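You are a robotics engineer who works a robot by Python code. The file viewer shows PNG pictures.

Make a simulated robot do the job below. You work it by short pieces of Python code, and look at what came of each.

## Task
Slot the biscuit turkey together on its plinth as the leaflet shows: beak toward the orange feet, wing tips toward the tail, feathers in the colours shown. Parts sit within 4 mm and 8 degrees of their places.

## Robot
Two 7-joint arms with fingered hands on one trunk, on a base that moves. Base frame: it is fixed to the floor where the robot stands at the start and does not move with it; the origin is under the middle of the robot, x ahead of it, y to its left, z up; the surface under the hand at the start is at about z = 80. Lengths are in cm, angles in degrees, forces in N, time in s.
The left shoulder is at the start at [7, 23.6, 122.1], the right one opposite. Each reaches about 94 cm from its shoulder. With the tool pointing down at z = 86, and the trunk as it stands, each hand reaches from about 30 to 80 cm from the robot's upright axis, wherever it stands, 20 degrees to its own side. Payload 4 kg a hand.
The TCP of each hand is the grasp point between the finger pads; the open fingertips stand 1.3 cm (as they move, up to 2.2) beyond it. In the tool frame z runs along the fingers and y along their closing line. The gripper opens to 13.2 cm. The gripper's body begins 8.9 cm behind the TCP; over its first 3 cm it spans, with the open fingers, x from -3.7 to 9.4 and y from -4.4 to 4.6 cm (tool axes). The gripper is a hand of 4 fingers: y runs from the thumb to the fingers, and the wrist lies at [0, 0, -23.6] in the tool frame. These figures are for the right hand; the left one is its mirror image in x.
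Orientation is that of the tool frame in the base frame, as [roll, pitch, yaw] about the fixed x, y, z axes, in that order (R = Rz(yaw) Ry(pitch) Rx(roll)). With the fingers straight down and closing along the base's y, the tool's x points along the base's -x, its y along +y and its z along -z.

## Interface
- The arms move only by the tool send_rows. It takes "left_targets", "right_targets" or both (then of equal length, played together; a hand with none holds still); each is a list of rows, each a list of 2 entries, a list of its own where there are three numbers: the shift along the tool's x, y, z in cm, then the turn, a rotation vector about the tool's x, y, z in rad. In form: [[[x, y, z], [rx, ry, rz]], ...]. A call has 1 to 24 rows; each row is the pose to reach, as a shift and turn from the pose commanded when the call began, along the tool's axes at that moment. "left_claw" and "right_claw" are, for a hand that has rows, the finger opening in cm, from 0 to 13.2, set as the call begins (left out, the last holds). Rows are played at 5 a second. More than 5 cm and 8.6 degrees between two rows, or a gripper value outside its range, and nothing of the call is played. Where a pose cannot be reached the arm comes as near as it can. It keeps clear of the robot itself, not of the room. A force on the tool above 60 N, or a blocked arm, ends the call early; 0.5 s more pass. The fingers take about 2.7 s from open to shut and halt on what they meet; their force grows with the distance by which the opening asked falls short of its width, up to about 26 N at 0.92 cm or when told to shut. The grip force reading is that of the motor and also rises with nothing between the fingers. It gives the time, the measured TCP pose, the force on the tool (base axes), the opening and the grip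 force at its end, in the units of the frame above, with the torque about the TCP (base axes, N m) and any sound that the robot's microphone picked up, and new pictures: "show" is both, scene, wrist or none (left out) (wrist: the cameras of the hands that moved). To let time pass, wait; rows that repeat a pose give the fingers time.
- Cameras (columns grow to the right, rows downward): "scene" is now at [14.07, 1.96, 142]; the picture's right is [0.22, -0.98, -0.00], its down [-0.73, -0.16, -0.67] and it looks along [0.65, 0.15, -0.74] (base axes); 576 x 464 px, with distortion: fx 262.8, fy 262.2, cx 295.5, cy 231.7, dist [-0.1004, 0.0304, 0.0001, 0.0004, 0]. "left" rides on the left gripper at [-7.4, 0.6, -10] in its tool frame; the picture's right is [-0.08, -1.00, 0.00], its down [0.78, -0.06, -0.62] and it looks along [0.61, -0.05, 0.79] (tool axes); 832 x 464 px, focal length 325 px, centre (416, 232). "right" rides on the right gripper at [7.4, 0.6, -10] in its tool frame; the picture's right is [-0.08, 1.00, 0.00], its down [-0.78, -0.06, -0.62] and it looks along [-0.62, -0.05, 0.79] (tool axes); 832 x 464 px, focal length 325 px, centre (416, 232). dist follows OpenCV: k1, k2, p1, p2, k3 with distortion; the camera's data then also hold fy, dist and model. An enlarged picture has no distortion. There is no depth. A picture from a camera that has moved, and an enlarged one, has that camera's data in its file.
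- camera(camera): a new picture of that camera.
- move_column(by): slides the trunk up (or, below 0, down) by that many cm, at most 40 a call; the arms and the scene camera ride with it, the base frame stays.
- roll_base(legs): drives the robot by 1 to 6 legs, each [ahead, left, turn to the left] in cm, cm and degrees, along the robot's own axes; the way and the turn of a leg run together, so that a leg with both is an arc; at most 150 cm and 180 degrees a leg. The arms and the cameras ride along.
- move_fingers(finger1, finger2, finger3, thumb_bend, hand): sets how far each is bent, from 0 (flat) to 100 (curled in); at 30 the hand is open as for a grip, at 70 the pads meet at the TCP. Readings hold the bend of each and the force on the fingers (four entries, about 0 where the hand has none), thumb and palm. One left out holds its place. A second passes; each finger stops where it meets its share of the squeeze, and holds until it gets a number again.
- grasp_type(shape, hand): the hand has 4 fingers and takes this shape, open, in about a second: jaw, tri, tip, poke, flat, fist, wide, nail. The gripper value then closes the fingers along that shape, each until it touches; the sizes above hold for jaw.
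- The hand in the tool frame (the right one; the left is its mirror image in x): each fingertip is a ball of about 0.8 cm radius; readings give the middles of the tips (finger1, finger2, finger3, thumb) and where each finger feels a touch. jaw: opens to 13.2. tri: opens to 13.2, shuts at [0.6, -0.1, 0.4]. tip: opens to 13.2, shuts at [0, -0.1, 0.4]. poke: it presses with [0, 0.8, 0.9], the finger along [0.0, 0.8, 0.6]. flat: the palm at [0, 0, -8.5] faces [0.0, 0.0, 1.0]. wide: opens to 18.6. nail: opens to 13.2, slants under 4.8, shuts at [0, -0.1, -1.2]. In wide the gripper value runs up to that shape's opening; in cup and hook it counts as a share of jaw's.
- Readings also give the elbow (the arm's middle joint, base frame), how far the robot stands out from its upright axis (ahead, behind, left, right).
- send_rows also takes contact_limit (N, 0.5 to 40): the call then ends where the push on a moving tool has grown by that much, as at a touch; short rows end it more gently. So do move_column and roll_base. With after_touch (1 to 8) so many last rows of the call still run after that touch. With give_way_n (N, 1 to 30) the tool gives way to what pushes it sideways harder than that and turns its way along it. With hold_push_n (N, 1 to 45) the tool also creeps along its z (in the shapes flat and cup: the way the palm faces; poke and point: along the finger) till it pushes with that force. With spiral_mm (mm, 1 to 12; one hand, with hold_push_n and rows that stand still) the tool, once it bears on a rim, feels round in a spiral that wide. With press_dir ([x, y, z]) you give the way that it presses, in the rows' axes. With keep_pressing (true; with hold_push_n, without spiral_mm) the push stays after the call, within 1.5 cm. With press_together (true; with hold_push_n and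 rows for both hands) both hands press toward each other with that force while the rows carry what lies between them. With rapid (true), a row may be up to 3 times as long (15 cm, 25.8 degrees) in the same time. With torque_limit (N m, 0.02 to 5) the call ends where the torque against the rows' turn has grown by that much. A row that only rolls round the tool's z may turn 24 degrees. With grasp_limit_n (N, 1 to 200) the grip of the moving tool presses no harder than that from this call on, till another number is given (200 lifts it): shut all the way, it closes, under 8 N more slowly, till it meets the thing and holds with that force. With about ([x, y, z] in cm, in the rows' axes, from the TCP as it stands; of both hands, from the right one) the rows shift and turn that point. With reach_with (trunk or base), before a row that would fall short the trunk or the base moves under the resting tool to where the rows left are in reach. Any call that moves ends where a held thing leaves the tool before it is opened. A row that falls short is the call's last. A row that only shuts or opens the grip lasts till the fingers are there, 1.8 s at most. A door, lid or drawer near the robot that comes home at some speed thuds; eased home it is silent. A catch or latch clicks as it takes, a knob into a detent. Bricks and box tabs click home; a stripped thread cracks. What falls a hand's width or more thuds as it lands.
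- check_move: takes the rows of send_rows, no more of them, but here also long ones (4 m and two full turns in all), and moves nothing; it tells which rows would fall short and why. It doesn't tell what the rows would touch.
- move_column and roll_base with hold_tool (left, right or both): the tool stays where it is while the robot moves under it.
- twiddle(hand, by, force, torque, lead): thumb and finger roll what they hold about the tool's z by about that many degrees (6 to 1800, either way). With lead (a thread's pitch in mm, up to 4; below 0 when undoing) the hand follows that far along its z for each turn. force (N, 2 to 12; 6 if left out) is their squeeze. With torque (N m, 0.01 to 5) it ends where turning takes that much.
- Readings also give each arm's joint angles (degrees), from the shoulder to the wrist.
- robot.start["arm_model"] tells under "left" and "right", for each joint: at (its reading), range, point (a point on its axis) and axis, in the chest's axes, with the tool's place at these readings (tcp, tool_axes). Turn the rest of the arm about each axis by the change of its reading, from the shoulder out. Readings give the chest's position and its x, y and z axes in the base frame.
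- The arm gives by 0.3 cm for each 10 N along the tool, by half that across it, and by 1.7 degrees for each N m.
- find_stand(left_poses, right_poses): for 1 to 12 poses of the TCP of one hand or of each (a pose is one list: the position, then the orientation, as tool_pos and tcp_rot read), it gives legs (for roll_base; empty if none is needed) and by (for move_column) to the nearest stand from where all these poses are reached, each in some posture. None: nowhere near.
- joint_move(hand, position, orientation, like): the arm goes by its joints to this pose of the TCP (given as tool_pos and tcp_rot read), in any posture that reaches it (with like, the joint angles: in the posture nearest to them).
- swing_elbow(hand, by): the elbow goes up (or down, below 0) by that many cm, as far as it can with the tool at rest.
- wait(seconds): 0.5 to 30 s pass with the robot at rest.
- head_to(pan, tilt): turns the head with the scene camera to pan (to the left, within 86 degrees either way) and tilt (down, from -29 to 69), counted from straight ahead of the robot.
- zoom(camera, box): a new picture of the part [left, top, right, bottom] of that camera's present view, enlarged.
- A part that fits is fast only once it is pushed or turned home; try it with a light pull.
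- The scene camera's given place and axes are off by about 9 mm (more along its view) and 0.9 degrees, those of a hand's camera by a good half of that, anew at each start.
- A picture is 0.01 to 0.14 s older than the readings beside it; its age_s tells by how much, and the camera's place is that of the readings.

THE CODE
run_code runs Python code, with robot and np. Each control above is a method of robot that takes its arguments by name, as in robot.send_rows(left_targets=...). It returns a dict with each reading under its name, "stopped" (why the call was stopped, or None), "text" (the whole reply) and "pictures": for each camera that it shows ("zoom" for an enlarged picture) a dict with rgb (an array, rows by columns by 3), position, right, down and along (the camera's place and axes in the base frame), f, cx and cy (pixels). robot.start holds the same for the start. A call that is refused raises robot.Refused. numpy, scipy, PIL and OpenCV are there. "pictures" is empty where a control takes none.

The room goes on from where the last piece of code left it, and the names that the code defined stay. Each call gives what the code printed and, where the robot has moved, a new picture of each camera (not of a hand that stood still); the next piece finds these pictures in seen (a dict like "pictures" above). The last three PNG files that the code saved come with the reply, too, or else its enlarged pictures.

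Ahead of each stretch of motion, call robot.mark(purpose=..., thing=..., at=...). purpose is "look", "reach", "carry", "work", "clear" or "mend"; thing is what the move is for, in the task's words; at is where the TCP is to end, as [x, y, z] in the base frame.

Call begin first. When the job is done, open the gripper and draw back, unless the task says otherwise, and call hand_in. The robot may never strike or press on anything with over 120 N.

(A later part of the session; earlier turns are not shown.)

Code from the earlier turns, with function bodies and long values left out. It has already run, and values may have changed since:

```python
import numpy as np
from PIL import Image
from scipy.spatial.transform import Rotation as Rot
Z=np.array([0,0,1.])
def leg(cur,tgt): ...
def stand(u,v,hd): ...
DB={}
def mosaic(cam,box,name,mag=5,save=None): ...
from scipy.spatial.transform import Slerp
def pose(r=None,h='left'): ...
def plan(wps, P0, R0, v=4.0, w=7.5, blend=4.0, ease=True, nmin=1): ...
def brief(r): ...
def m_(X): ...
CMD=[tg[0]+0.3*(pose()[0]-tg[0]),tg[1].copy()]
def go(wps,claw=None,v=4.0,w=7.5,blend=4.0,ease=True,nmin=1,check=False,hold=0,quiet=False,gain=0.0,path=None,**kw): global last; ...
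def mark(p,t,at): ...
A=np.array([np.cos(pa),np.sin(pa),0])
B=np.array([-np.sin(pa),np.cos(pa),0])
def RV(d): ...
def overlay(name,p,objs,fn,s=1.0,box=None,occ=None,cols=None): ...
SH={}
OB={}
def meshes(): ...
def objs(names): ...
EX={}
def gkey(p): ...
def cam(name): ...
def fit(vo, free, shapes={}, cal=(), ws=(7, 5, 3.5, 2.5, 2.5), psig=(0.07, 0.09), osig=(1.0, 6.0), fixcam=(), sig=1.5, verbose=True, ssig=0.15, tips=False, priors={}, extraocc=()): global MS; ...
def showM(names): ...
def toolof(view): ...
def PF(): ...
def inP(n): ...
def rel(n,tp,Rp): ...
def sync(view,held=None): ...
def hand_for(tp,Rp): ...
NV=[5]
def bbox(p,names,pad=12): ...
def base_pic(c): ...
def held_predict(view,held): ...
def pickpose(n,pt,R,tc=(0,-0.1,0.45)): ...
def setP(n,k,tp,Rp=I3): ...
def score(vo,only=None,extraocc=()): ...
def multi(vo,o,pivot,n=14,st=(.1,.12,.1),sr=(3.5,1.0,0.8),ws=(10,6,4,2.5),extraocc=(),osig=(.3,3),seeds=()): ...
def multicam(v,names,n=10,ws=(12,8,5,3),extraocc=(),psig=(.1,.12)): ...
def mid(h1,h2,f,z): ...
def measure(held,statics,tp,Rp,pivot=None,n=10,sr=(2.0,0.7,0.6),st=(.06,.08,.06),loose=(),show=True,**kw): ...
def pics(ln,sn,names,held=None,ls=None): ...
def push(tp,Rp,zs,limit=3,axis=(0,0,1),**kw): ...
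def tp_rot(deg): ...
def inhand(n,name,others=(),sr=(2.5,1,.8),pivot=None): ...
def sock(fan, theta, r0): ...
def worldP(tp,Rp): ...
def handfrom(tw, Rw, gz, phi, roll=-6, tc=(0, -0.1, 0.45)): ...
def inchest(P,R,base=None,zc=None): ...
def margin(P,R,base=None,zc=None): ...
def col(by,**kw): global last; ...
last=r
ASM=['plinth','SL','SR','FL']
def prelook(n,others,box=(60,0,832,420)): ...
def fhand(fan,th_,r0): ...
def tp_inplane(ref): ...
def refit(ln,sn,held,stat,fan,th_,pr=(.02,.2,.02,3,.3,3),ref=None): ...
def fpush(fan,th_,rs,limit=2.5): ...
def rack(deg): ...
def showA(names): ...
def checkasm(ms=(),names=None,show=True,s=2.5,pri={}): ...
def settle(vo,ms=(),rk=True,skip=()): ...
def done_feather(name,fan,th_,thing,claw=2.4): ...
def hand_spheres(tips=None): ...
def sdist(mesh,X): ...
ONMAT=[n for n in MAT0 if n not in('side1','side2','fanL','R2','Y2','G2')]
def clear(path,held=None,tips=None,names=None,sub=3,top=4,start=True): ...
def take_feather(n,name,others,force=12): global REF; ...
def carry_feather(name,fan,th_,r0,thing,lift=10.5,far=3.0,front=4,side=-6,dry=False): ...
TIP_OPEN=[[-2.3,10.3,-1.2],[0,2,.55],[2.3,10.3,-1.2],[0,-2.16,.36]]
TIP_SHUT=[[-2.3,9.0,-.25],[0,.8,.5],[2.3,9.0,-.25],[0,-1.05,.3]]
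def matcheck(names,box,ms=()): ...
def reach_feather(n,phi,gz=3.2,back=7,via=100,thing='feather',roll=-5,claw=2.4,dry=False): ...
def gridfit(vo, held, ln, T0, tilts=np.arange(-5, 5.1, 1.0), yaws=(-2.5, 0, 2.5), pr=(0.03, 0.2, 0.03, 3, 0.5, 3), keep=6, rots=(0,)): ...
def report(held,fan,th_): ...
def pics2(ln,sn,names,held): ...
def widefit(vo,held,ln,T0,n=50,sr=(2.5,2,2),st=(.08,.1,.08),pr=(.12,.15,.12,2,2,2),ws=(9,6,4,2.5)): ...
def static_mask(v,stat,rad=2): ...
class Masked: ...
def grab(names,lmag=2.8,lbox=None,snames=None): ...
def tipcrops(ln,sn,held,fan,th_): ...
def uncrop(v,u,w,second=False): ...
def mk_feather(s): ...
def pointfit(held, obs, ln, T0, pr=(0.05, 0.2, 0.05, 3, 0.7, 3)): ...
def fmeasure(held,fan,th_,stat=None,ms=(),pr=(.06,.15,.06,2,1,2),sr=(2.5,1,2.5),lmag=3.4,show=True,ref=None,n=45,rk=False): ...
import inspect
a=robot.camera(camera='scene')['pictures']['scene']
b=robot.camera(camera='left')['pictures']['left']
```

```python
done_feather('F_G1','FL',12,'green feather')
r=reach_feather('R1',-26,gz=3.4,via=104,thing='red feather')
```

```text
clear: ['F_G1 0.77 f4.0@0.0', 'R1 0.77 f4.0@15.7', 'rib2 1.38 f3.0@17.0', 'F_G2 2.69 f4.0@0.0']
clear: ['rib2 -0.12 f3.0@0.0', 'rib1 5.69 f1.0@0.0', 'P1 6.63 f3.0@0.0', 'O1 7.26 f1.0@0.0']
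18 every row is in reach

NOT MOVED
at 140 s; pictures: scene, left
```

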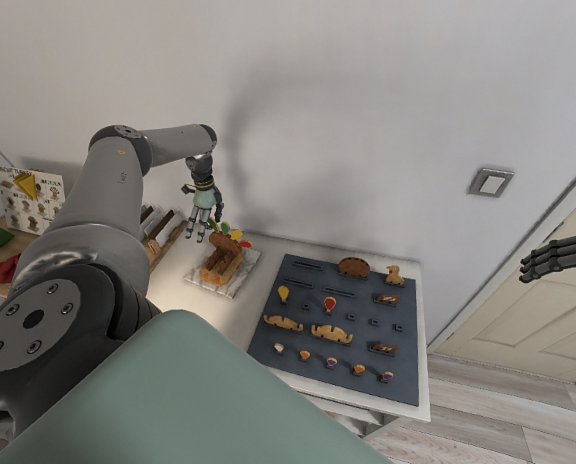

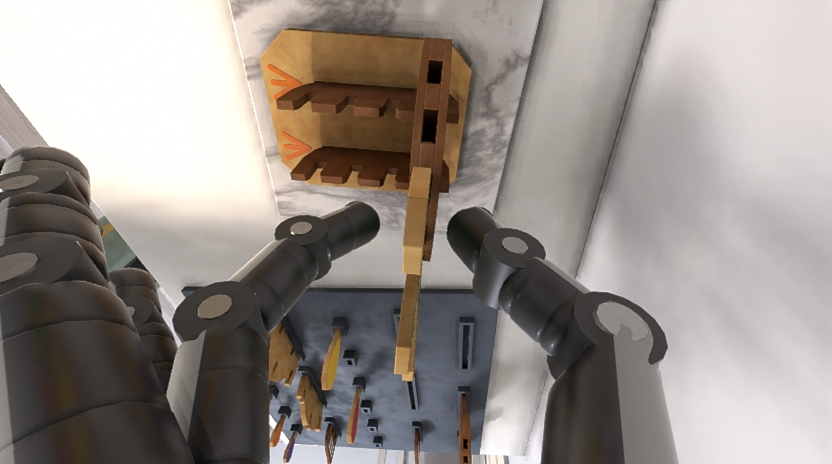

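```python
print(TIP_OPEN,TIP_SHUT)
for phi in (-22,-26):
  for gz in (3.4,3.9,4.3,4.7):
    for roll in (-5,):
        g=handfrom(OB['R1']['t'],OB['R1']['R'],gz,phi,roll=roll)
        print(phi,gz,roll,end=' ');clear([g],tips=TIP_SHUT,names=[o for o in ONMAT if o!='R1'],start=False,top=2)
```

```text
[[-2.3, 10.3, -1.2], [0, 2, 0.55], [2.3, 10.3, -1.2], [0, -2.16, 0.36]] [[-2.3, 9.0, -0.25], [0, 0.8, 0.5], [2.3, 9.0, -0.25], [0, -1.05, 0.3]]
-22 3.4 -5 clear: ['rib2 0.01 f3.0@0.0', 'rib1 5.50 f1.0@0.0']
-22 3.9 -5 clear: ['rib2 0.33 f3.0@0.0', 'rib1 5.82 f1.0@0.0']
-22 4.3 -5 clear: ['rib2 0.63 f3.0@0.0', 'rib1 6.08 f1.0@0.0']
-22 4.7 -5 clear: ['rib2 0.97 f3.0@0.0', 'rib1 6.36 f1.0@0.0']
-26 3.4 -5 clear: ['rib2 -0.12 f3.0@0.0', 'rib1 5.69 f1.0@0.0']
-26 3.9 -5 clear: ['rib2 0.21 f3.0@0.0', 'rib1 6.01 f1.0@0.0']
-26 4.3 -5 clear: ['rib2 0.48 f3.0@0.0', 'rib1 6.27 f1.0@0.0']
-26 4.7 -5 clear: ['rib2 0.81 f3.0@0.0', 'rib1 6.55 f1.0@0.0']
at 140 s; pictures: none, as the robot has not moved
```

```python
for st in [(13,-5,-32),(13,-2,-32),(13,0,-32),(13,2,-32)]:
    r=[]
    for r0 in (13.3,10.3,7.2):
        tw,Rw=worldP(*sock('FL',60,r0));h=handfrom(tw,Rw,4.6,-25,roll=-5)
        r.append(margin(*h,base=stand(*st),zc=140))
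    print(st,r)
r=reach_feather('R1',-25,gz=4.6,via=104,thing='red feather')
```

```text
(13, -5, -32) [0, 10, 15]
(13, -2, -32) [15, 10, 15]
(13, 0, -32) [10, 15, 15]
(13, 2, -32) [10, 15, 15]
clear: ['F_G1 0.77 f4.0@0.0', 'R1 0.79 f4.0@16.0', 'rib2 2.26 f3.0@17.0', 'F_G2 2.69 f4.0@0.0']
clear: ['rib2 0.76 f3.0@0.0', 'rib1 6.43 f1.0@0.0', 'P1 6.85 f3.0@0.0', 'O1 7.75 f1.0@0.0']
18 every row is in reach

t 144.8 stop None P [69.51  2.89 88.58] uv [ 66.49 -20.48  88.58] rot [172.4, 25.2, -73.0] F [0.5, 0.4, 0.0] T [0.0, 0.02, 0.01] w 2.44 gf 0.1 ff [0.0, 0.1, 0.1, 0.0, 0.0, 0.0] 
 q [86.1, 3.3, -136.2, 64.6, -71.9, 19.3, -8.7] chest z 139.78 ["left joints allow a turn about the tool's z of: [170.0, -190.0]"]
 M [ 67.03 -18.61  88.58]  err [ 0.15  0.15 -0.13] [ 0.14  0.07 -0.22]
at 145 s; pictures: scene, left
```

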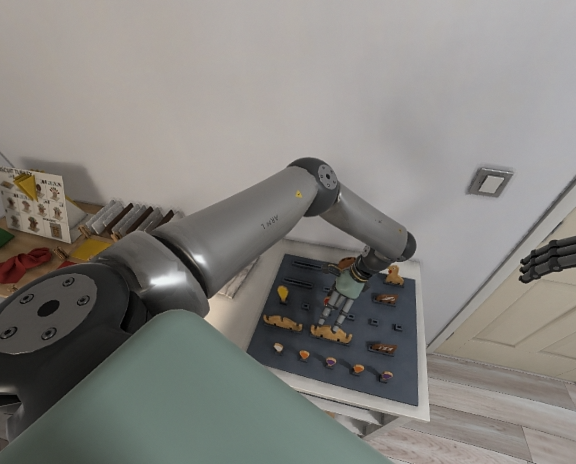

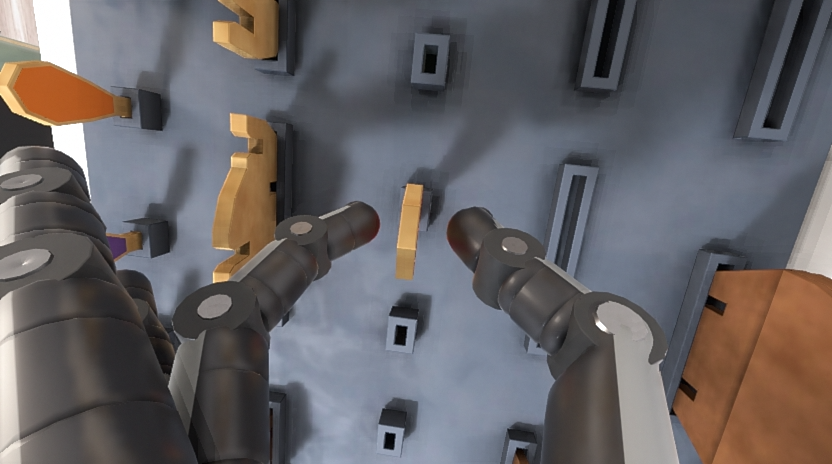

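```python
take_feather('R1','F_R1',['rib2','rib1','O1','fanS'])
print(last['left_contact_force'])
```

```text
0.16 [0.0, 11.2, 0.0, 0.0, 11.0, 0.1] [[-2.3, 9.44, -0.57], [0.01, 0.69, 0.56], [2.28, 9.53, -0.64], [0.04, -1.07, 0.29]]
cam l43 [-0.01 -0.   -0.02 -0.05  0.11 -0.01] [333, 333, 333, 333, 333]
vision tool - CMD [ 0.15  0.29 -0.22] [-0.03 -0.13  0.03]  - reading [ 0.08  0.12 -0.08] [-0.06  0.1  -0.12]
in tool [ 2.06 -0.18  4.34] up [-0.42  0.08 -0.9 ] x [ 0.91  0.04 -0.42]
multi F_R1 [(121, np.float64(0.0)), (120, np.float64(0.01)), (51, np.float64(0.51)), (28, np.float64(0.38)), (21, np.float64(0.35)), (16, np.float64(0.38))]
vision tool - CMD [0. 0. 0.] [0. 0. 0.]  - reading [ 0.08  0.12 -0.08] [-0.06  0.1  -0.12]
in tool [ 2.   -0.18  4.23] up [-0.42  0.03 -0.91] x [ 0.91  0.05 -0.42]
[0.2, -0.3, -0.2]
at 147 s; pictures: scene, left, a.png
```

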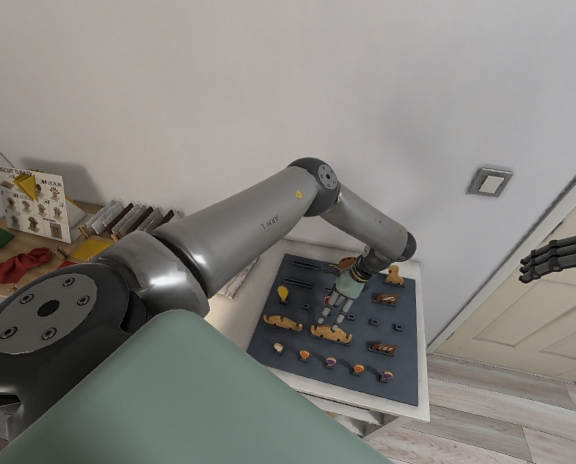

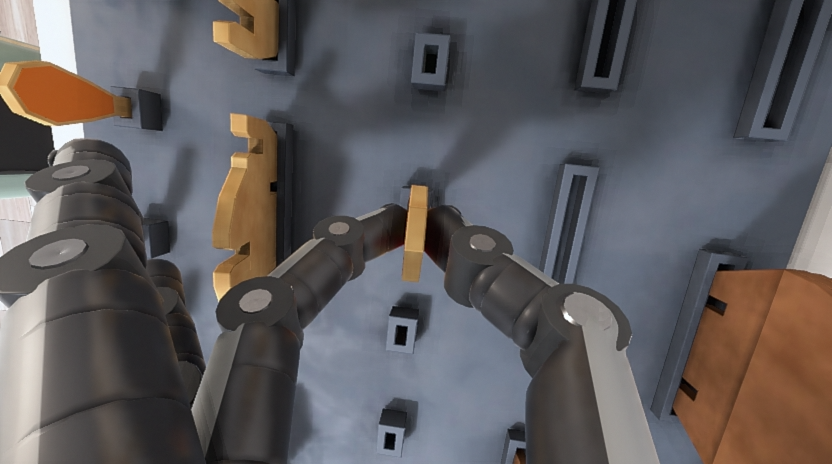

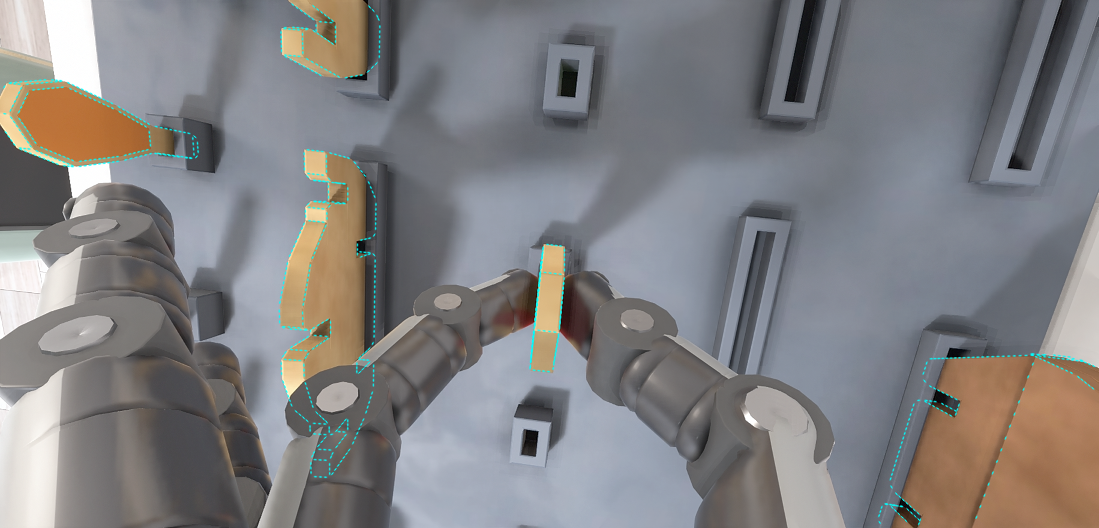

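```python
ST=stand(12.6,-1,-32)
print([margin(*fhand('FL',60,r0),base=ST,zc=140) for r0 in (14,13.3,12,10.3,9,7.2)])
cur=last['robot x, y, heading'];print(leg(cur,ST))
hv=fhand('FL',60,10.3);print(hv[0],m_(hv[0]))
P,R=CMD;ax=OB['F_R1']['R'][:,2]
up=(P+6*ax,R)
up2=mid(up,hv,0.12,104)
up2=(up2[0],Slerp([0,1],Rot.from_matrix([R,hv[1]]))(0.3).as_matrix())
wps=[up,up2]
d=clear(plan(wps,*CMD,4.0,7.5,3),'F_R1');go(wps,check=True)
if d>0.4:
    mark('carry','red feather',hv[0]);go(wps,blend=3)
```

```text
[10, 10, 15, 15, 15, 15]
[-8.361266790997247, 18.11691447547565, -10.8]
[66.51 59.72 95.63] [81.64 36.39 95.63]
clear: ['rib2 1.05 f3.0@0.0', 'rib1 6.45 f1.0@0.0', 'P1 6.66 f3.0@0.0', 'O1 7.63 f1.0@0.0']
6 every row is in reach

t 148.6 stop None P [ 69.62   9.68 104.08] uv [ 68.86 -14.11 104.08] rot [173.4, 7.5, -74.2] F [0.1, 0.2, 0.1] T [0.0, -0.03, 0.02] w 0.16 gf 12.3 ff [0.1, 11.1, 0.0, 0.0, 11.0, 0.2] 
 q [108.4, 35.5, -127.1, 98.0, -71.1, 15.7, -13.6] chest z 139.88 ["left joints allow a turn about the tool's z of: [160.0, -190.0]"]
 M [ 69.23 -12.19 104.08]  err [-0.13 -0.21  0.08] [ 0.36 -0.24  0.22]
at 149 s; pictures: scene, left
```

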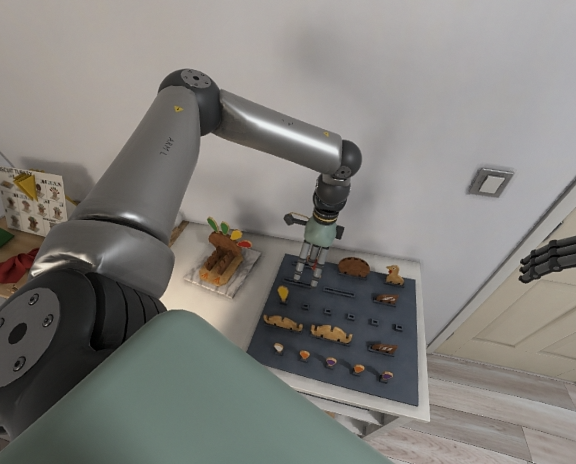

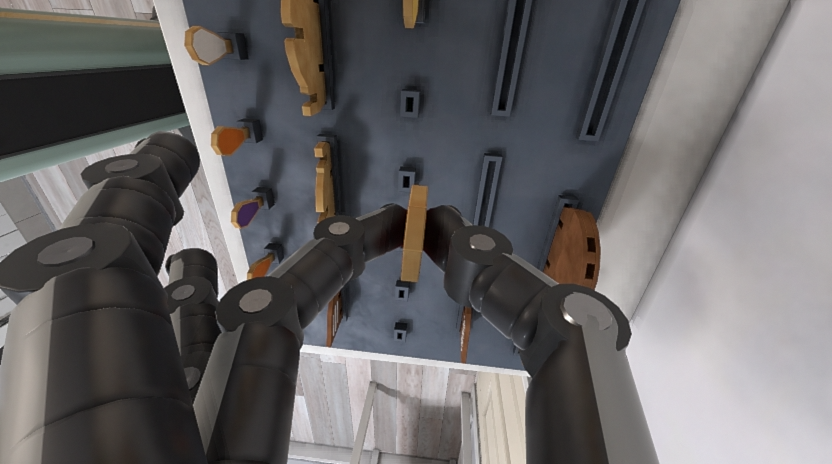

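```python
def drive(ST,held=None,dry=False):
    global last
    cur=last['robot x, y, heading'];P,R=CMD
    path=[]
    for f in np.linspace(0.1,1,10):
        b=np.array(cur)+(np.array(ST)-np.array(cur))*f;dR=RV([0,0,b[2]-cur[2]])
        path.append((np.r_[b[:2],0]+dR@(P-np.r_[cur[:2],0]),dR@R))
    d=clear(path,held,sub=1) if min(np.linalg.norm(OB[n]['t']-p[0]) for n in ASM+ONMAT for p in path)<32 else 9
    print('end',m_(path[-1][0]),'leg',leg(cur,ST))
    if dry or d<1: print('NOT MOVED');return
    off=CMD[0]-pose()[0]
    r=robot.roll_base(legs=[leg(cur,ST)]);last=r;P1,R1=pose();CMD[:]=[P1,R1]
    brief(r);print('base',r['robot x, y, heading'],'want',np.round(ST,2),'off was',off);return r
r=drive(ST,'F_R1')
```

```text
clear: ['Y1 6.70 held@10.0', 'rib1 13.90 held@10.0', 'rib2 14.14 held@0.0', 'F_R2 16.77 held@10.0']
end [ 70.04  -2.85 104.  ] leg [-8.361266790997247, 18.11691447547565, -10.8]
t 150.8 stop None P [ 67.46  18.51 104.  ] uv [ 69.77  -5.07 104.  ] rot [173.5, 7.2, -85.1] F [0.5, -0.9, 0.4] T [0.0, 0.03, 0.04] w 0.16 gf 11.8 ff [0.1, 11.1, 0.0, 0.0, 11.0, 0.1] 
 q [108.3, 35.6, -127.0, 98.0, -71.0, 15.7, -13.7] chest z 139.83 []
base [11.83, 3.49, -12.7] want [ 12.21   3.26 -12.5 ] off was [ 0.06  0.24 -0.08]
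at 151 s; pictures: scene, right, left
```

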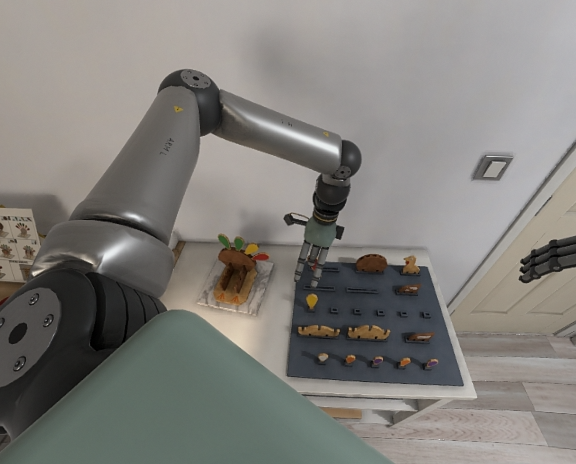

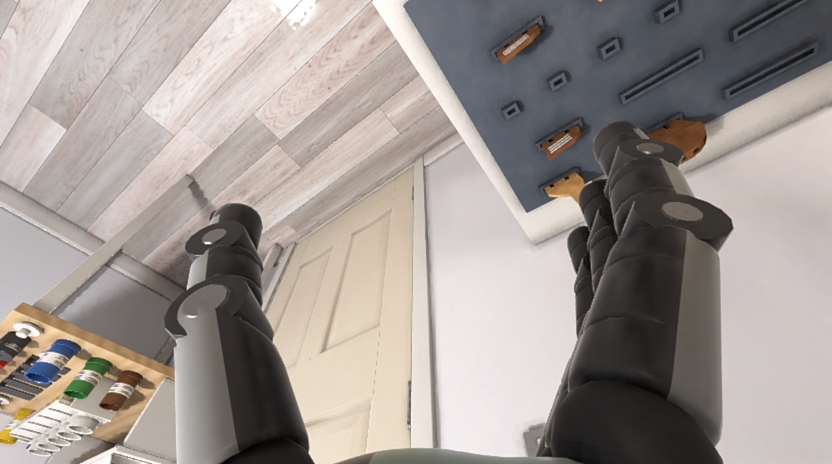

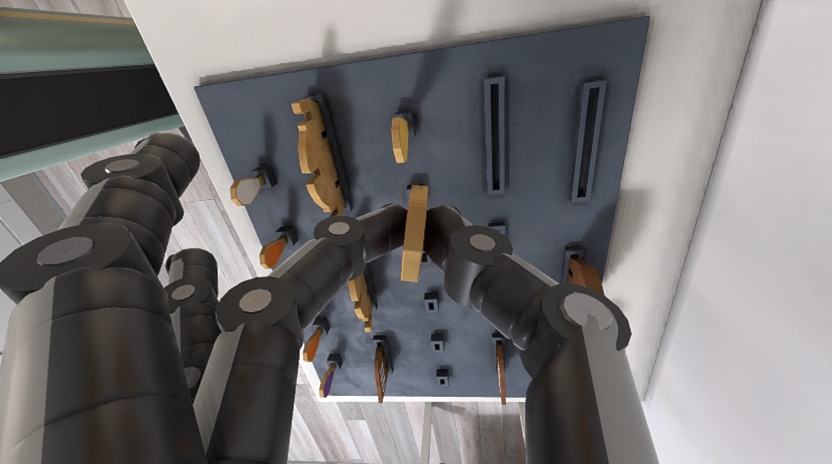

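```python
hv=fhand('FL',60,10.3);ab=fhand('FL',60,13.3)
c=tuple(CMD)
w1=mid(c,ab,0.55,108.5);w1=(w1[0]-5*A,w1[1])
w2=(ab[0]-2*A+1*B+5*Z,ab[1])
wps=[w1,w2,ab,hv]
d=clear(plan(wps,*CMD,4.0,7.5,3),'F_R1');go(wps,check=True)
print([m_(w[0]) for w in wps])
```

```text
clear: ['FL 0.74 held@15.0', 'F_G1 3.40 held@10.7', 'F_G2 5.06 held@9.3', 'SL 5.55 held@15.0']
15 every row is in reach

[array([ 71.56,  20.62, 108.5 ]), array([ 80.09,  40.18, 102.16]), array([81.96, 38.94, 97.16]), array([81.64, 36.39, 95.63])]
at 151 s; pictures: scene
```

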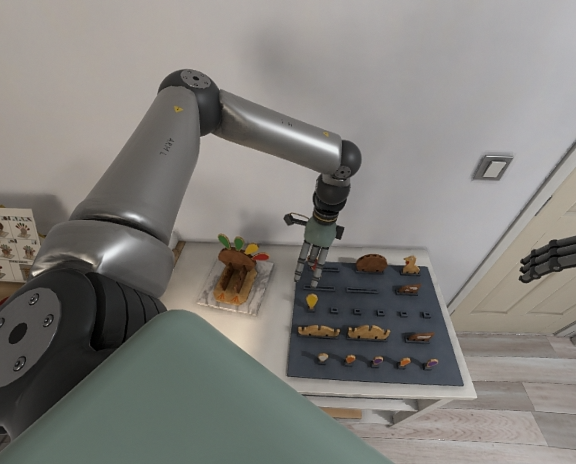

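```python
NV[0]+=1;ln='l%d'%NV[0];mosaic('left',[100,0,760,420],ln,2.2);held_predict(ln,'F_R1') if False else None
EX[gkey(DB[ln])]=np.zeros(6);held_predict(ln,'F_R1')
multicam(ln,['rib1','Y1','W','O1','wing1','wing2','O2'],n=8,extraocc=['F_R1']);held_predict(ln,'F_R1');sync(ln)
overlay(ln,cam(ln),objs(['rib1','Y1','W','O1','wing1','wing2','O2','F_R1']),'a.png',0.6)
hv=fhand('FL',60,10.4);wps=[w1,w2,ab,hv]
if np.linalg.norm(CMD[0]-pose()[0])<0.5:
    mark('carry','red feather',hv[0]);r=go(wps,blend=3)
```

```text
cam l44 [-0.15 -0.11 -0.26 -0.04 -0.08  0.07] [251, 251, 251, 250, 249]
vision tool - CMD [-0.2   0.   -0.12] [ 0.04 -0.1   0.24]  - reading [-0.2   0.   -0.12] [ 0.04 -0.1   0.24]
t 155.0 stop None P [66.86 59.7  95.93] uv [82.95 33.96 95.93] rot [175.9, -34.3, -77.0] F [0.3, -0.1, 0.0] T [-0.01, -0.01, -0.01] w 0.12 gf 11.9 ff [0.1, 10.6, 0.1, 0.0, 10.6, 0.0] 
 q [72.8, 64.9, -129.6, 27.5, -48.5, 76.1, -83.6] chest z 140.04 ["left joints allow a turn about the tool's z of: [110.0, -260.0]"]
 M [81.97 36.26 95.93]  err [ 0.32 -0.21  0.25] [-0.32 -0.04 -0.17]
at 155 s; pictures: scene, left, a.png
```

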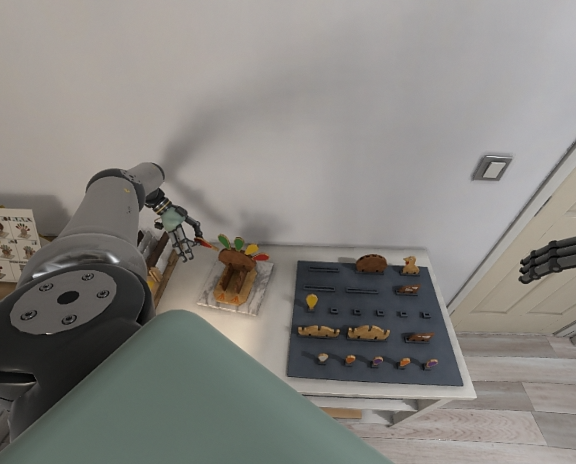

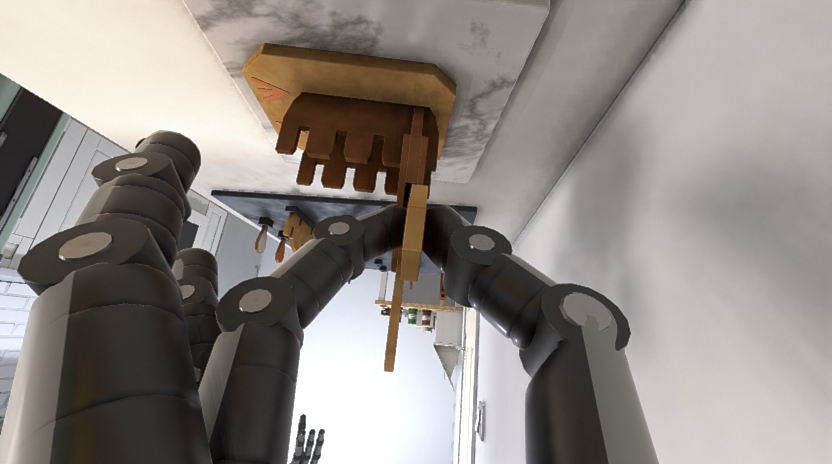

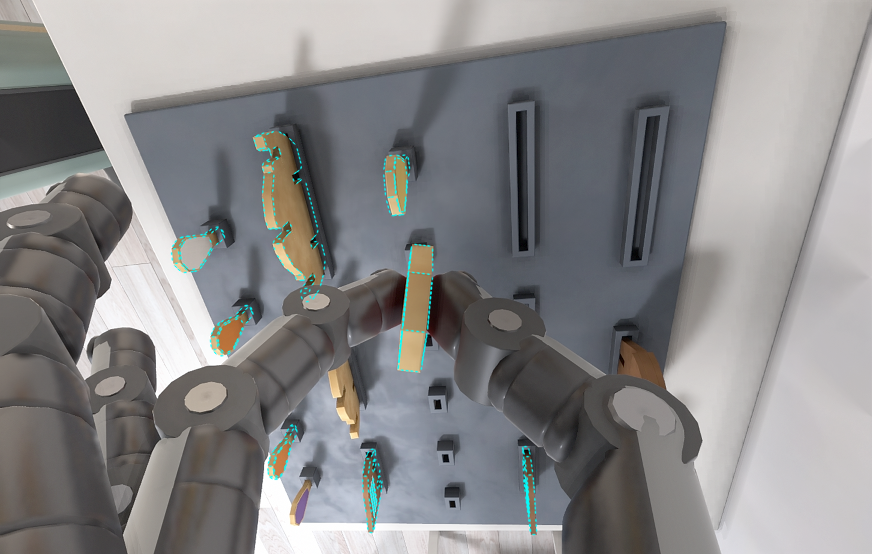

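```python
ln,sn=fmeasure('F_R1','FL',60,ms=['F_G1'])
```

```text
cam l45 [-0.04  0.01 -0.03 -0.24 -0.05  0.08] [478, 477, 476, 476, 474]
SL [ 0.09  2.61 -0.93] [ 0.2  -0.04  0.07]
FL [4.25 0.01 5.58] [ 0.37  0.12 -0.11]
F_G1 in socket [-0.09 -0.09  7.24] [ 0.44 -4.03 -1.45]
wide [(167, 0.0), (166, 0.02), (166, 0.02), (166, 0.03), (164, 0.02), (162, 0.04), (161, 0.04), (160, 0.08)]
vision tool - CMD [ 0.45 -0.26  0.26] [-0.07  0.3  -0.17]  - reading [ 0.08 -0.16  0.01] [-0.04 -0.05 -0.12]
in tool [ 1.87 -0.48  4.22] up [-0.41  0.08 -0.91] x [ 0.91  0.03 -0.41]
stem tip [0.32 0.75 7.76] origin [ 0.37  0.62 10.36] rot [2.98 1.1  0.77]
at 155 s; pictures: a.png
```

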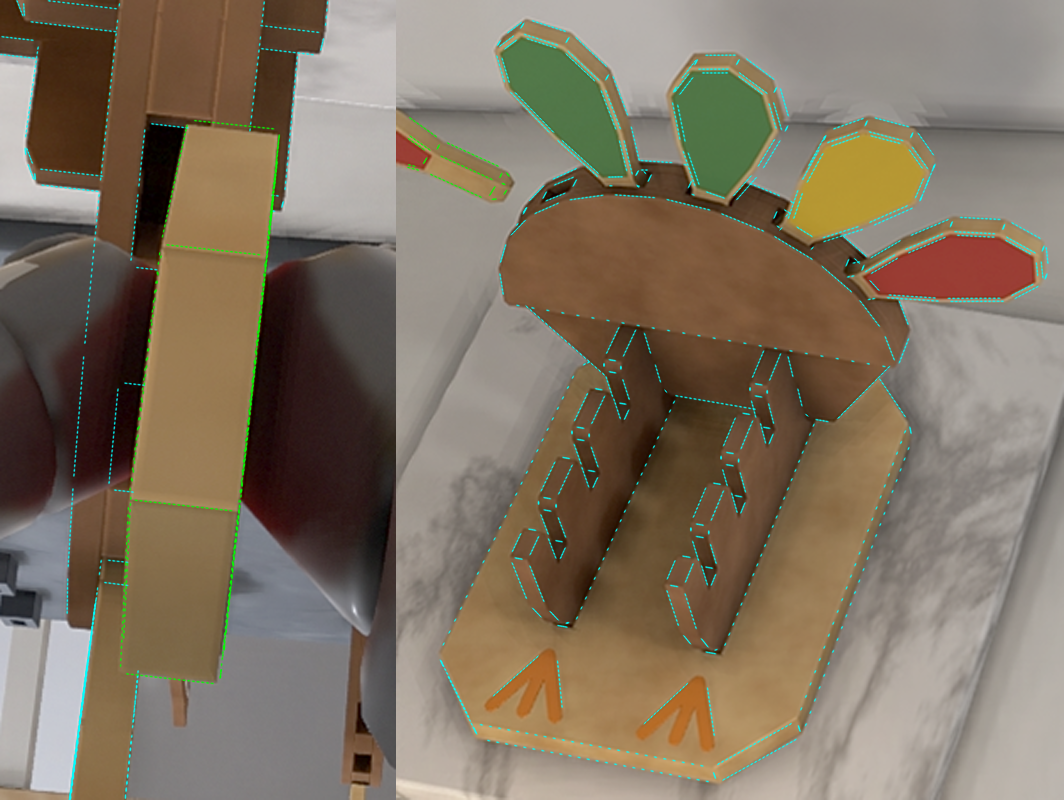

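```python
mark('work','red feather',fhand('FL',60,7.2)[0])
r=fpush('FL',60,(10.3,10.1,9.95),limit=2.2)
ln,sn=fmeasure('F_R1','FL',60,n=25)
```

```text
t 156.1 stop None P [66.5  59.46 95.09] uv [82.53 33.85 95.09] rot [174.9, -35.3, -79.2] F [0.3, 0.4, -0.3] T [0.01, 0.01, 0.02] w 0.12 gf 12.4 ff [0.0, 10.6, 0.1, 0.0, 10.6, 0.1] 
 q [69.8, 62.7, -132.4, 24.2, -42.4, 81.5, -80.8] chest z 140.04 ["left joints allow a turn about the tool's z of: [120.0, -250.0]"]
 M [81.56 36.14 95.09]  err [-0.05  0.12 -0.25] [ 0.18 -0.12 -0.26]
cam l46 [-0.06 -0.02  0.04 -0.14  0.08 -0.01] [710, 710, 710, 709, 703]
SL [ 0.09  2.62 -0.94] [ 0.33 -0.06  0.13]
FL [4.24 0.01 5.58] [ 0.29  0.05 -0.1 ]
wide [(182, 0.0), (181, 0.01), (181, 0.01), (179, 0.01), (178, 0.03), (178, 0.11), (177, 0.06), (176, 0.07)]
vision tool - CMD [-0.14  0.01 -0.03] [0.08 0.04 0.3 ]  - reading [-0.05 -0.09  0.21] [-0.06  0.02 -0.  ]
in tool [ 1.92 -0.48  4.26] up [-0.41  0.08 -0.91] x [ 0.91  0.04 -0.41]
stem tip [-0.01 -0.09  7.3 ] origin [-0.01 -0.1   9.9 ] rot [ 0.27  0.04 -0.15]
at 156 s; pictures: scene, left, a.png
```

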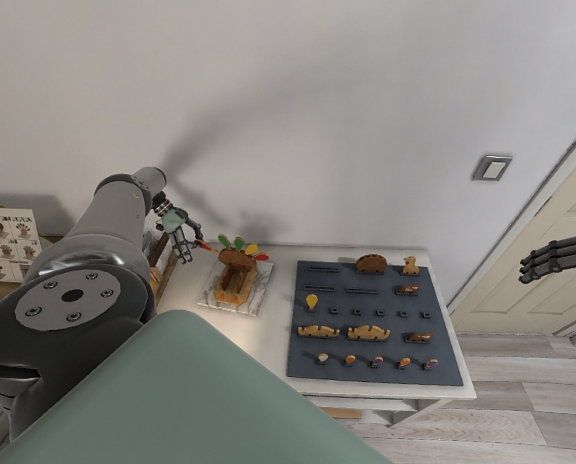

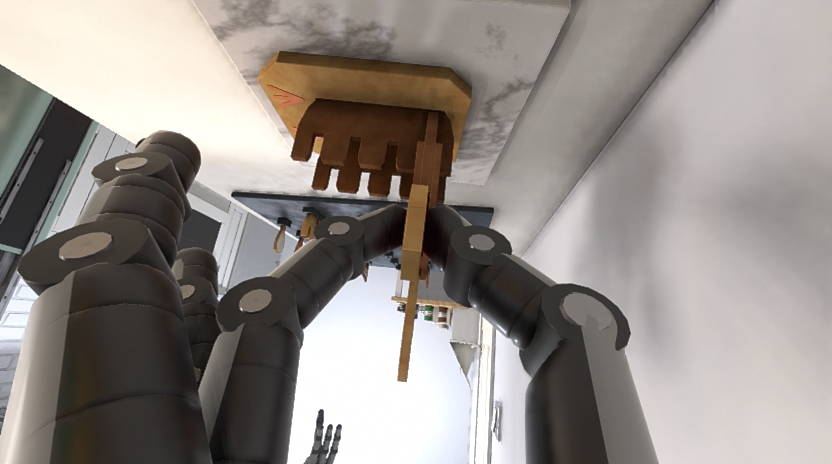

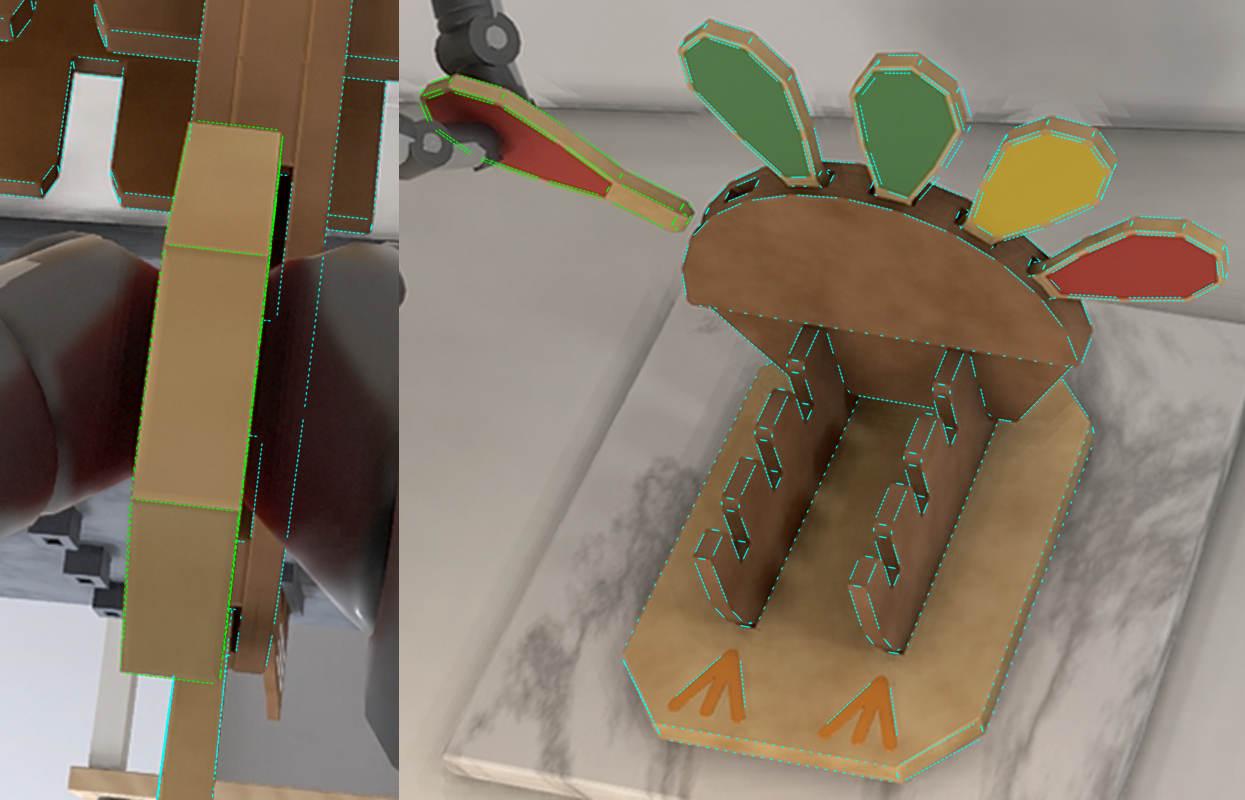

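```python
r=fpush('FL',60,(9.7,9.45,9.2,8.8,8.4,8.0,7.6,7.35,7.2),limit=2.2)
ln,sn=fmeasure('F_R1','FL',60,n=25,rk=True)
```

```text
t 158.3 stop None P [67.06 57.04 94.03] uv [82.25 31.38 94.03] rot [174.9, -35.2, -79.5] F [0.4, 0.0, -1.2] T [0.01, 0.0, -0.03] w 0.12 gf 12.2 ff [0.0, 10.7, 0.0, 0.0, 10.6, 0.0] 
 q [70.7, 62.5, -128.3, 27.5, -49.3, 76.3, -85.5] chest z 139.73 ["left joints allow a turn about the tool's z of: [120.0, -260.0]"]
 M [81.35 33.67 94.03]  err [ 0.04 -0.08  0.08] [ 0.17 -0.22  0.27]
cam l47 [ 0.08 -0.03  0.06 -0.03  0.04 -0.23] [647, 640, 639, 639, 639]
rack -0.1
SL [ 0.1   2.61 -0.94] [ 0.3  -0.03  0.02]
FL [ 4.25 -0.08  5.59] [ 0.38  0.1  -0.02]
wide [(118, 0.0), (118, 0.01), (117, 0.02), (117, 0.01), (117, 0.01), (117, 0.02), (117, 0.01), (117, 0.03)]
vision tool - CMD [ 0.08 -0.11  0.15] [ 0.   -0.14 -0.53]  - reading [ 0.03 -0.05  0.06] [-0.25  0.12 -0.39]
in tool [ 1.82 -0.47  4.32] up [-0.39  0.08 -0.92] x [ 0.92  0.04 -0.38]
stem tip [-0.06 -0.01  4.64] origin [0.01 0.01 7.24] rot [-0.48  1.51 -0.39]
at 158 s; pictures: scene, left, a.png
```

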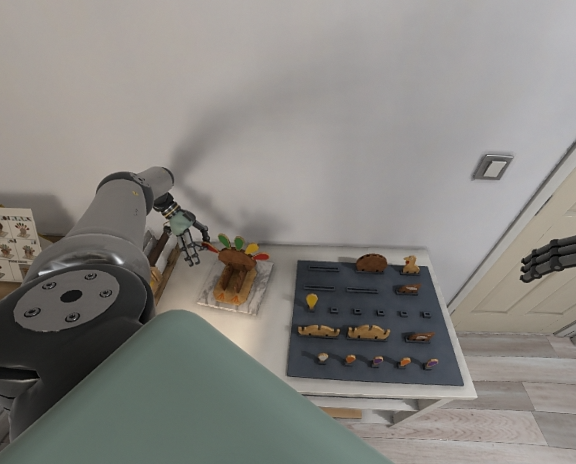

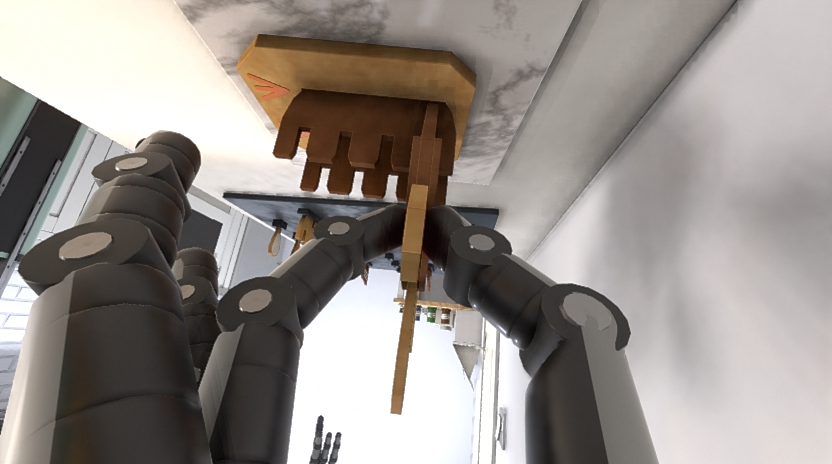

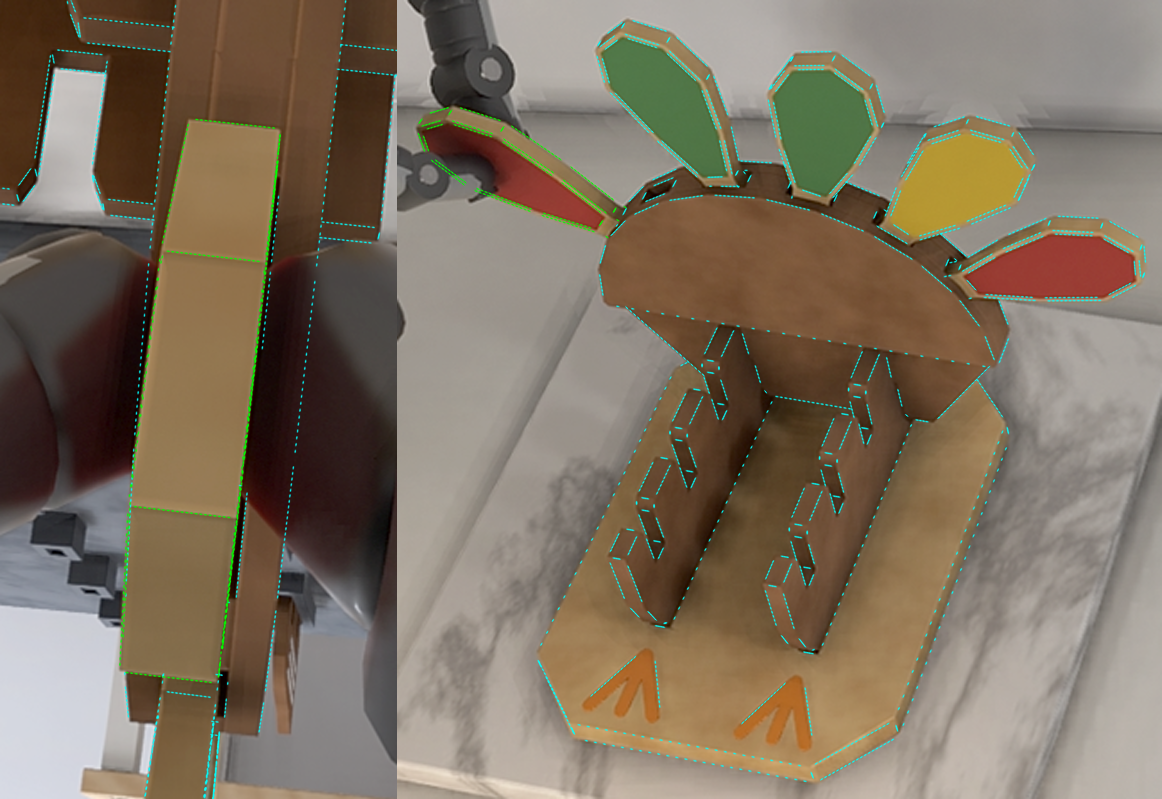

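```python
for phi in (-15,-20):
  for gz in (3.4,3.9,4.3):
    g=handfrom(OB['Y1']['t'],OB['Y1']['R'],gz,phi,roll=-5)
    r=[margin(*g)]
    for r0 in (13.3,10.3,7.2):
        tw,Rw=worldP(*sock('FL',36,r0));h=handfrom(tw,Rw,gz,phi,roll=-5);r.append(margin(*h))
    print(phi,gz,r,end=' ');clear([g],tips=TIP_SHUT,names=[o for o in ONMAT if o!='Y1'],start=False,top=2)
ASM.append('F_R1')
reach_feather('Y1',-20,gz=3.9,via=110,dry=True)
ASM.remove('F_R1')
```

```text
-15 3.4 [15, 10, 15, 15] clear: ['rib1 -0.13 f3.0@0.0', 'W 6.63 f3.0@0.0']
-15 3.9 [15, 10, 15, 15] clear: ['rib1 0.30 f3.0@0.0', 'W 6.72 f3.0@0.0']
-15 4.3 [15, 10, 15, 15] clear: ['rib1 0.67 f3.0@0.0', 'W 6.82 f3.0@0.0']
-20 3.4 [15, 10, 15, 15] clear: ['rib1 -0.33 f3.0@0.0', 'W 6.60 f3.0@0.0']
-20 3.9 [15, 10, 15, 15] clear: ['rib1 0.06 f3.0@0.0', 'W 6.68 f3.0@0.0']
-20 4.3 [15, 10, 15, 15] clear: ['rib1 0.43 f3.0@0.0', 'W 6.75 f3.0@0.0']
clear: ['Y1 0.80 f4.0@15.7', 'F_R1 0.80 f4.0@0.0', 'rib1 1.32 f3.0@17.0', 'F_G1 1.64 f4.0@4.7']
clear: ['rib1 0.06 f3.0@0.0', 'W 6.68 f3.0@0.0', 'rib2 8.05 f3.1@0.0', 'O1 9.89 f3.0@0.0']
18 every row is in reach

NOT MOVED
at 158 s; pictures: scene
```

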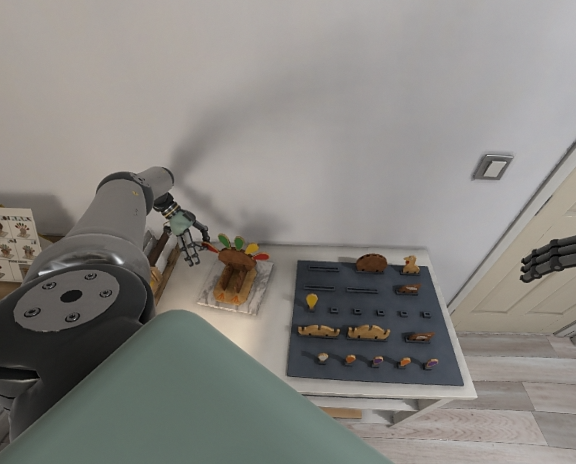

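```python
done_feather('F_R1','FL',60,'red feather')
g=handfrom(OB['Y1']['t'],OB['Y1']['R'],4.5,-14,roll=-5);P,R=CMD
b=(P-6.5*R[:,2],R);ab=(g[0]+7.5*Z-2*g[1][:,2],g[1])
m=mid(b,ab,0.35,107);m=(m[0]-4*A,m[1])
wps=[b,m,ab,g]
d=clear(plan(wps,*CMD,4.2,7.5,3),tips=TIP_OPEN);d2=clear([g],tips=TIP_SHUT,names=[o for o in ONMAT if o!='Y1'],start=False);go(wps,check=True)
if d>0.5 and d2>0.5:
    mark('reach','yellow feather',g[0]);r=go(wps,claw=2.4,v=4.2,blend=3)
```

```text
clear: ['F_R1 0.80 f4.0@0.0', 'Y1 0.81 f4.0@16.0', 'F_G1 1.86 f4.0@4.7', 'rib1 2.13 f3.0@17.0']
clear: ['rib1 0.91 f3.0@0.0', 'W 6.88 f3.0@0.0', 'rib2 8.64 f3.0@0.0', 'O1 10.18 f3.0@0.0']
17 every row is in reach

t 164.7 stop None P [64.92 17.59 88.53] uv [67.07 -5.09 88.53] rot [173.0, 13.9, -72.6] F [0.0, -0.5, -1.1] T [-0.02, 0.02, -0.02] w 2.5 gf 0.0 ff [0.0, 0.1, 0.1, 0.0, 0.1, 0.1] 
 q [86.6, 27.1, -125.2, 82.4, -67.5, 7.5, -3.4] chest z 139.47 ["left joints allow a turn about the tool's z of: [170.0, -180.0]"]
 M [67.18 -3.22 88.53]  err [ 0.35  0.27 -0.14] [-0.09  0.2  -0.2 ]
at 165 s; pictures: scene, left
```

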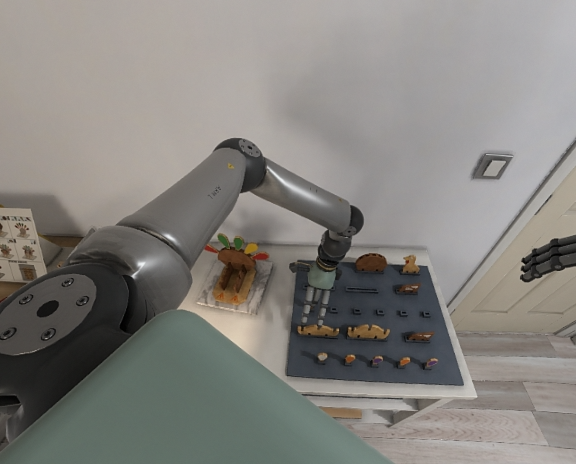

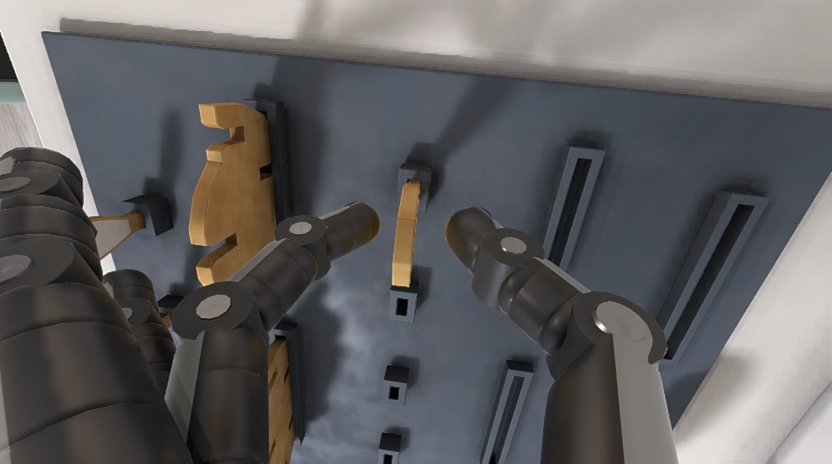

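```python
take_feather('Y1','F_Y1',['rib1','W','rib2'])
hv=fhand('FL',36,10.3);ab=fhand('FL',36,13.3);P,R=CMD;ax=OB['F_Y1']['R'][:,2]
up=(P+7*ax,R)
w1=mid(up,ab,0.62,107);w1=(w1[0]-3*A,w1[1])
w2=(ab[0]-2*A+0.5*B+2*Z,ab[1])
wps=[up,w1,w2,ab,hv]
d=clear(plan(wps,*CMD,4.0,7.5,3),'F_Y1',top=6);go(wps,check=True)
print([m_(w[0]) for w in wps])
```

```text
0.27 [0.1, 9.0, 0.0, 0.1, 8.9, 0.0] [[-2.36, 9.92, -0.87], [0.01, 0.68, 0.49], [2.31, 9.74, -0.92], [0.06, -1.1, 0.26]]
cam l48 [-0.    0.05 -0.09  0.01  0.03 -0.03] [177, 177, 177, 177, 177]
vision tool - CMD [ 0.32  0.35 -0.19] [0.   0.02 0.25]  - reading [ 0.08 -0.01 -0.06] [0.18 0.04 0.01]
in tool [ 1.28 -0.04  4.61] up [-0.24  0.09 -0.97] x [ 0.97  0.03 -0.24]
multi F_Y1 [(51, np.float64(0.0)), (40, np.float64(0.15)), (38, np.float64(0.15)), (36, np.float64(0.17)), (36, np.float64(0.16)), (34, np.float64(0.11))]
vision tool - CMD [0. 0. 0.] [0. 0. 0.]  - reading [ 0.08 -0.01 -0.06] [0.18 0.04 0.01]
in tool [1.26 0.2  4.58] up [-0.26  0.04 -0.96] x [ 0.97  0.02 -0.26]
clear: ['FL 0.77 held@16.0', 'rib1 1.45 f3.0@0.0', 'F_G1 1.46 held@13.7', 'F_R1 1.86 held@16.0', 'F_G2 3.59 held@11.7', 'F_Y2 5.66 held@10.7']
16 every row is in reach

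[array([67.78, -3.25, 95.46]), array([ 73.52,  20.18, 107.  ]), array([ 79.92,  34.69, 104.57]), array([ 81.84,  33.95, 102.57]), array([ 81.62,  32.22, 100.14])]
at 166 s; pictures: scene, left, a.png
```

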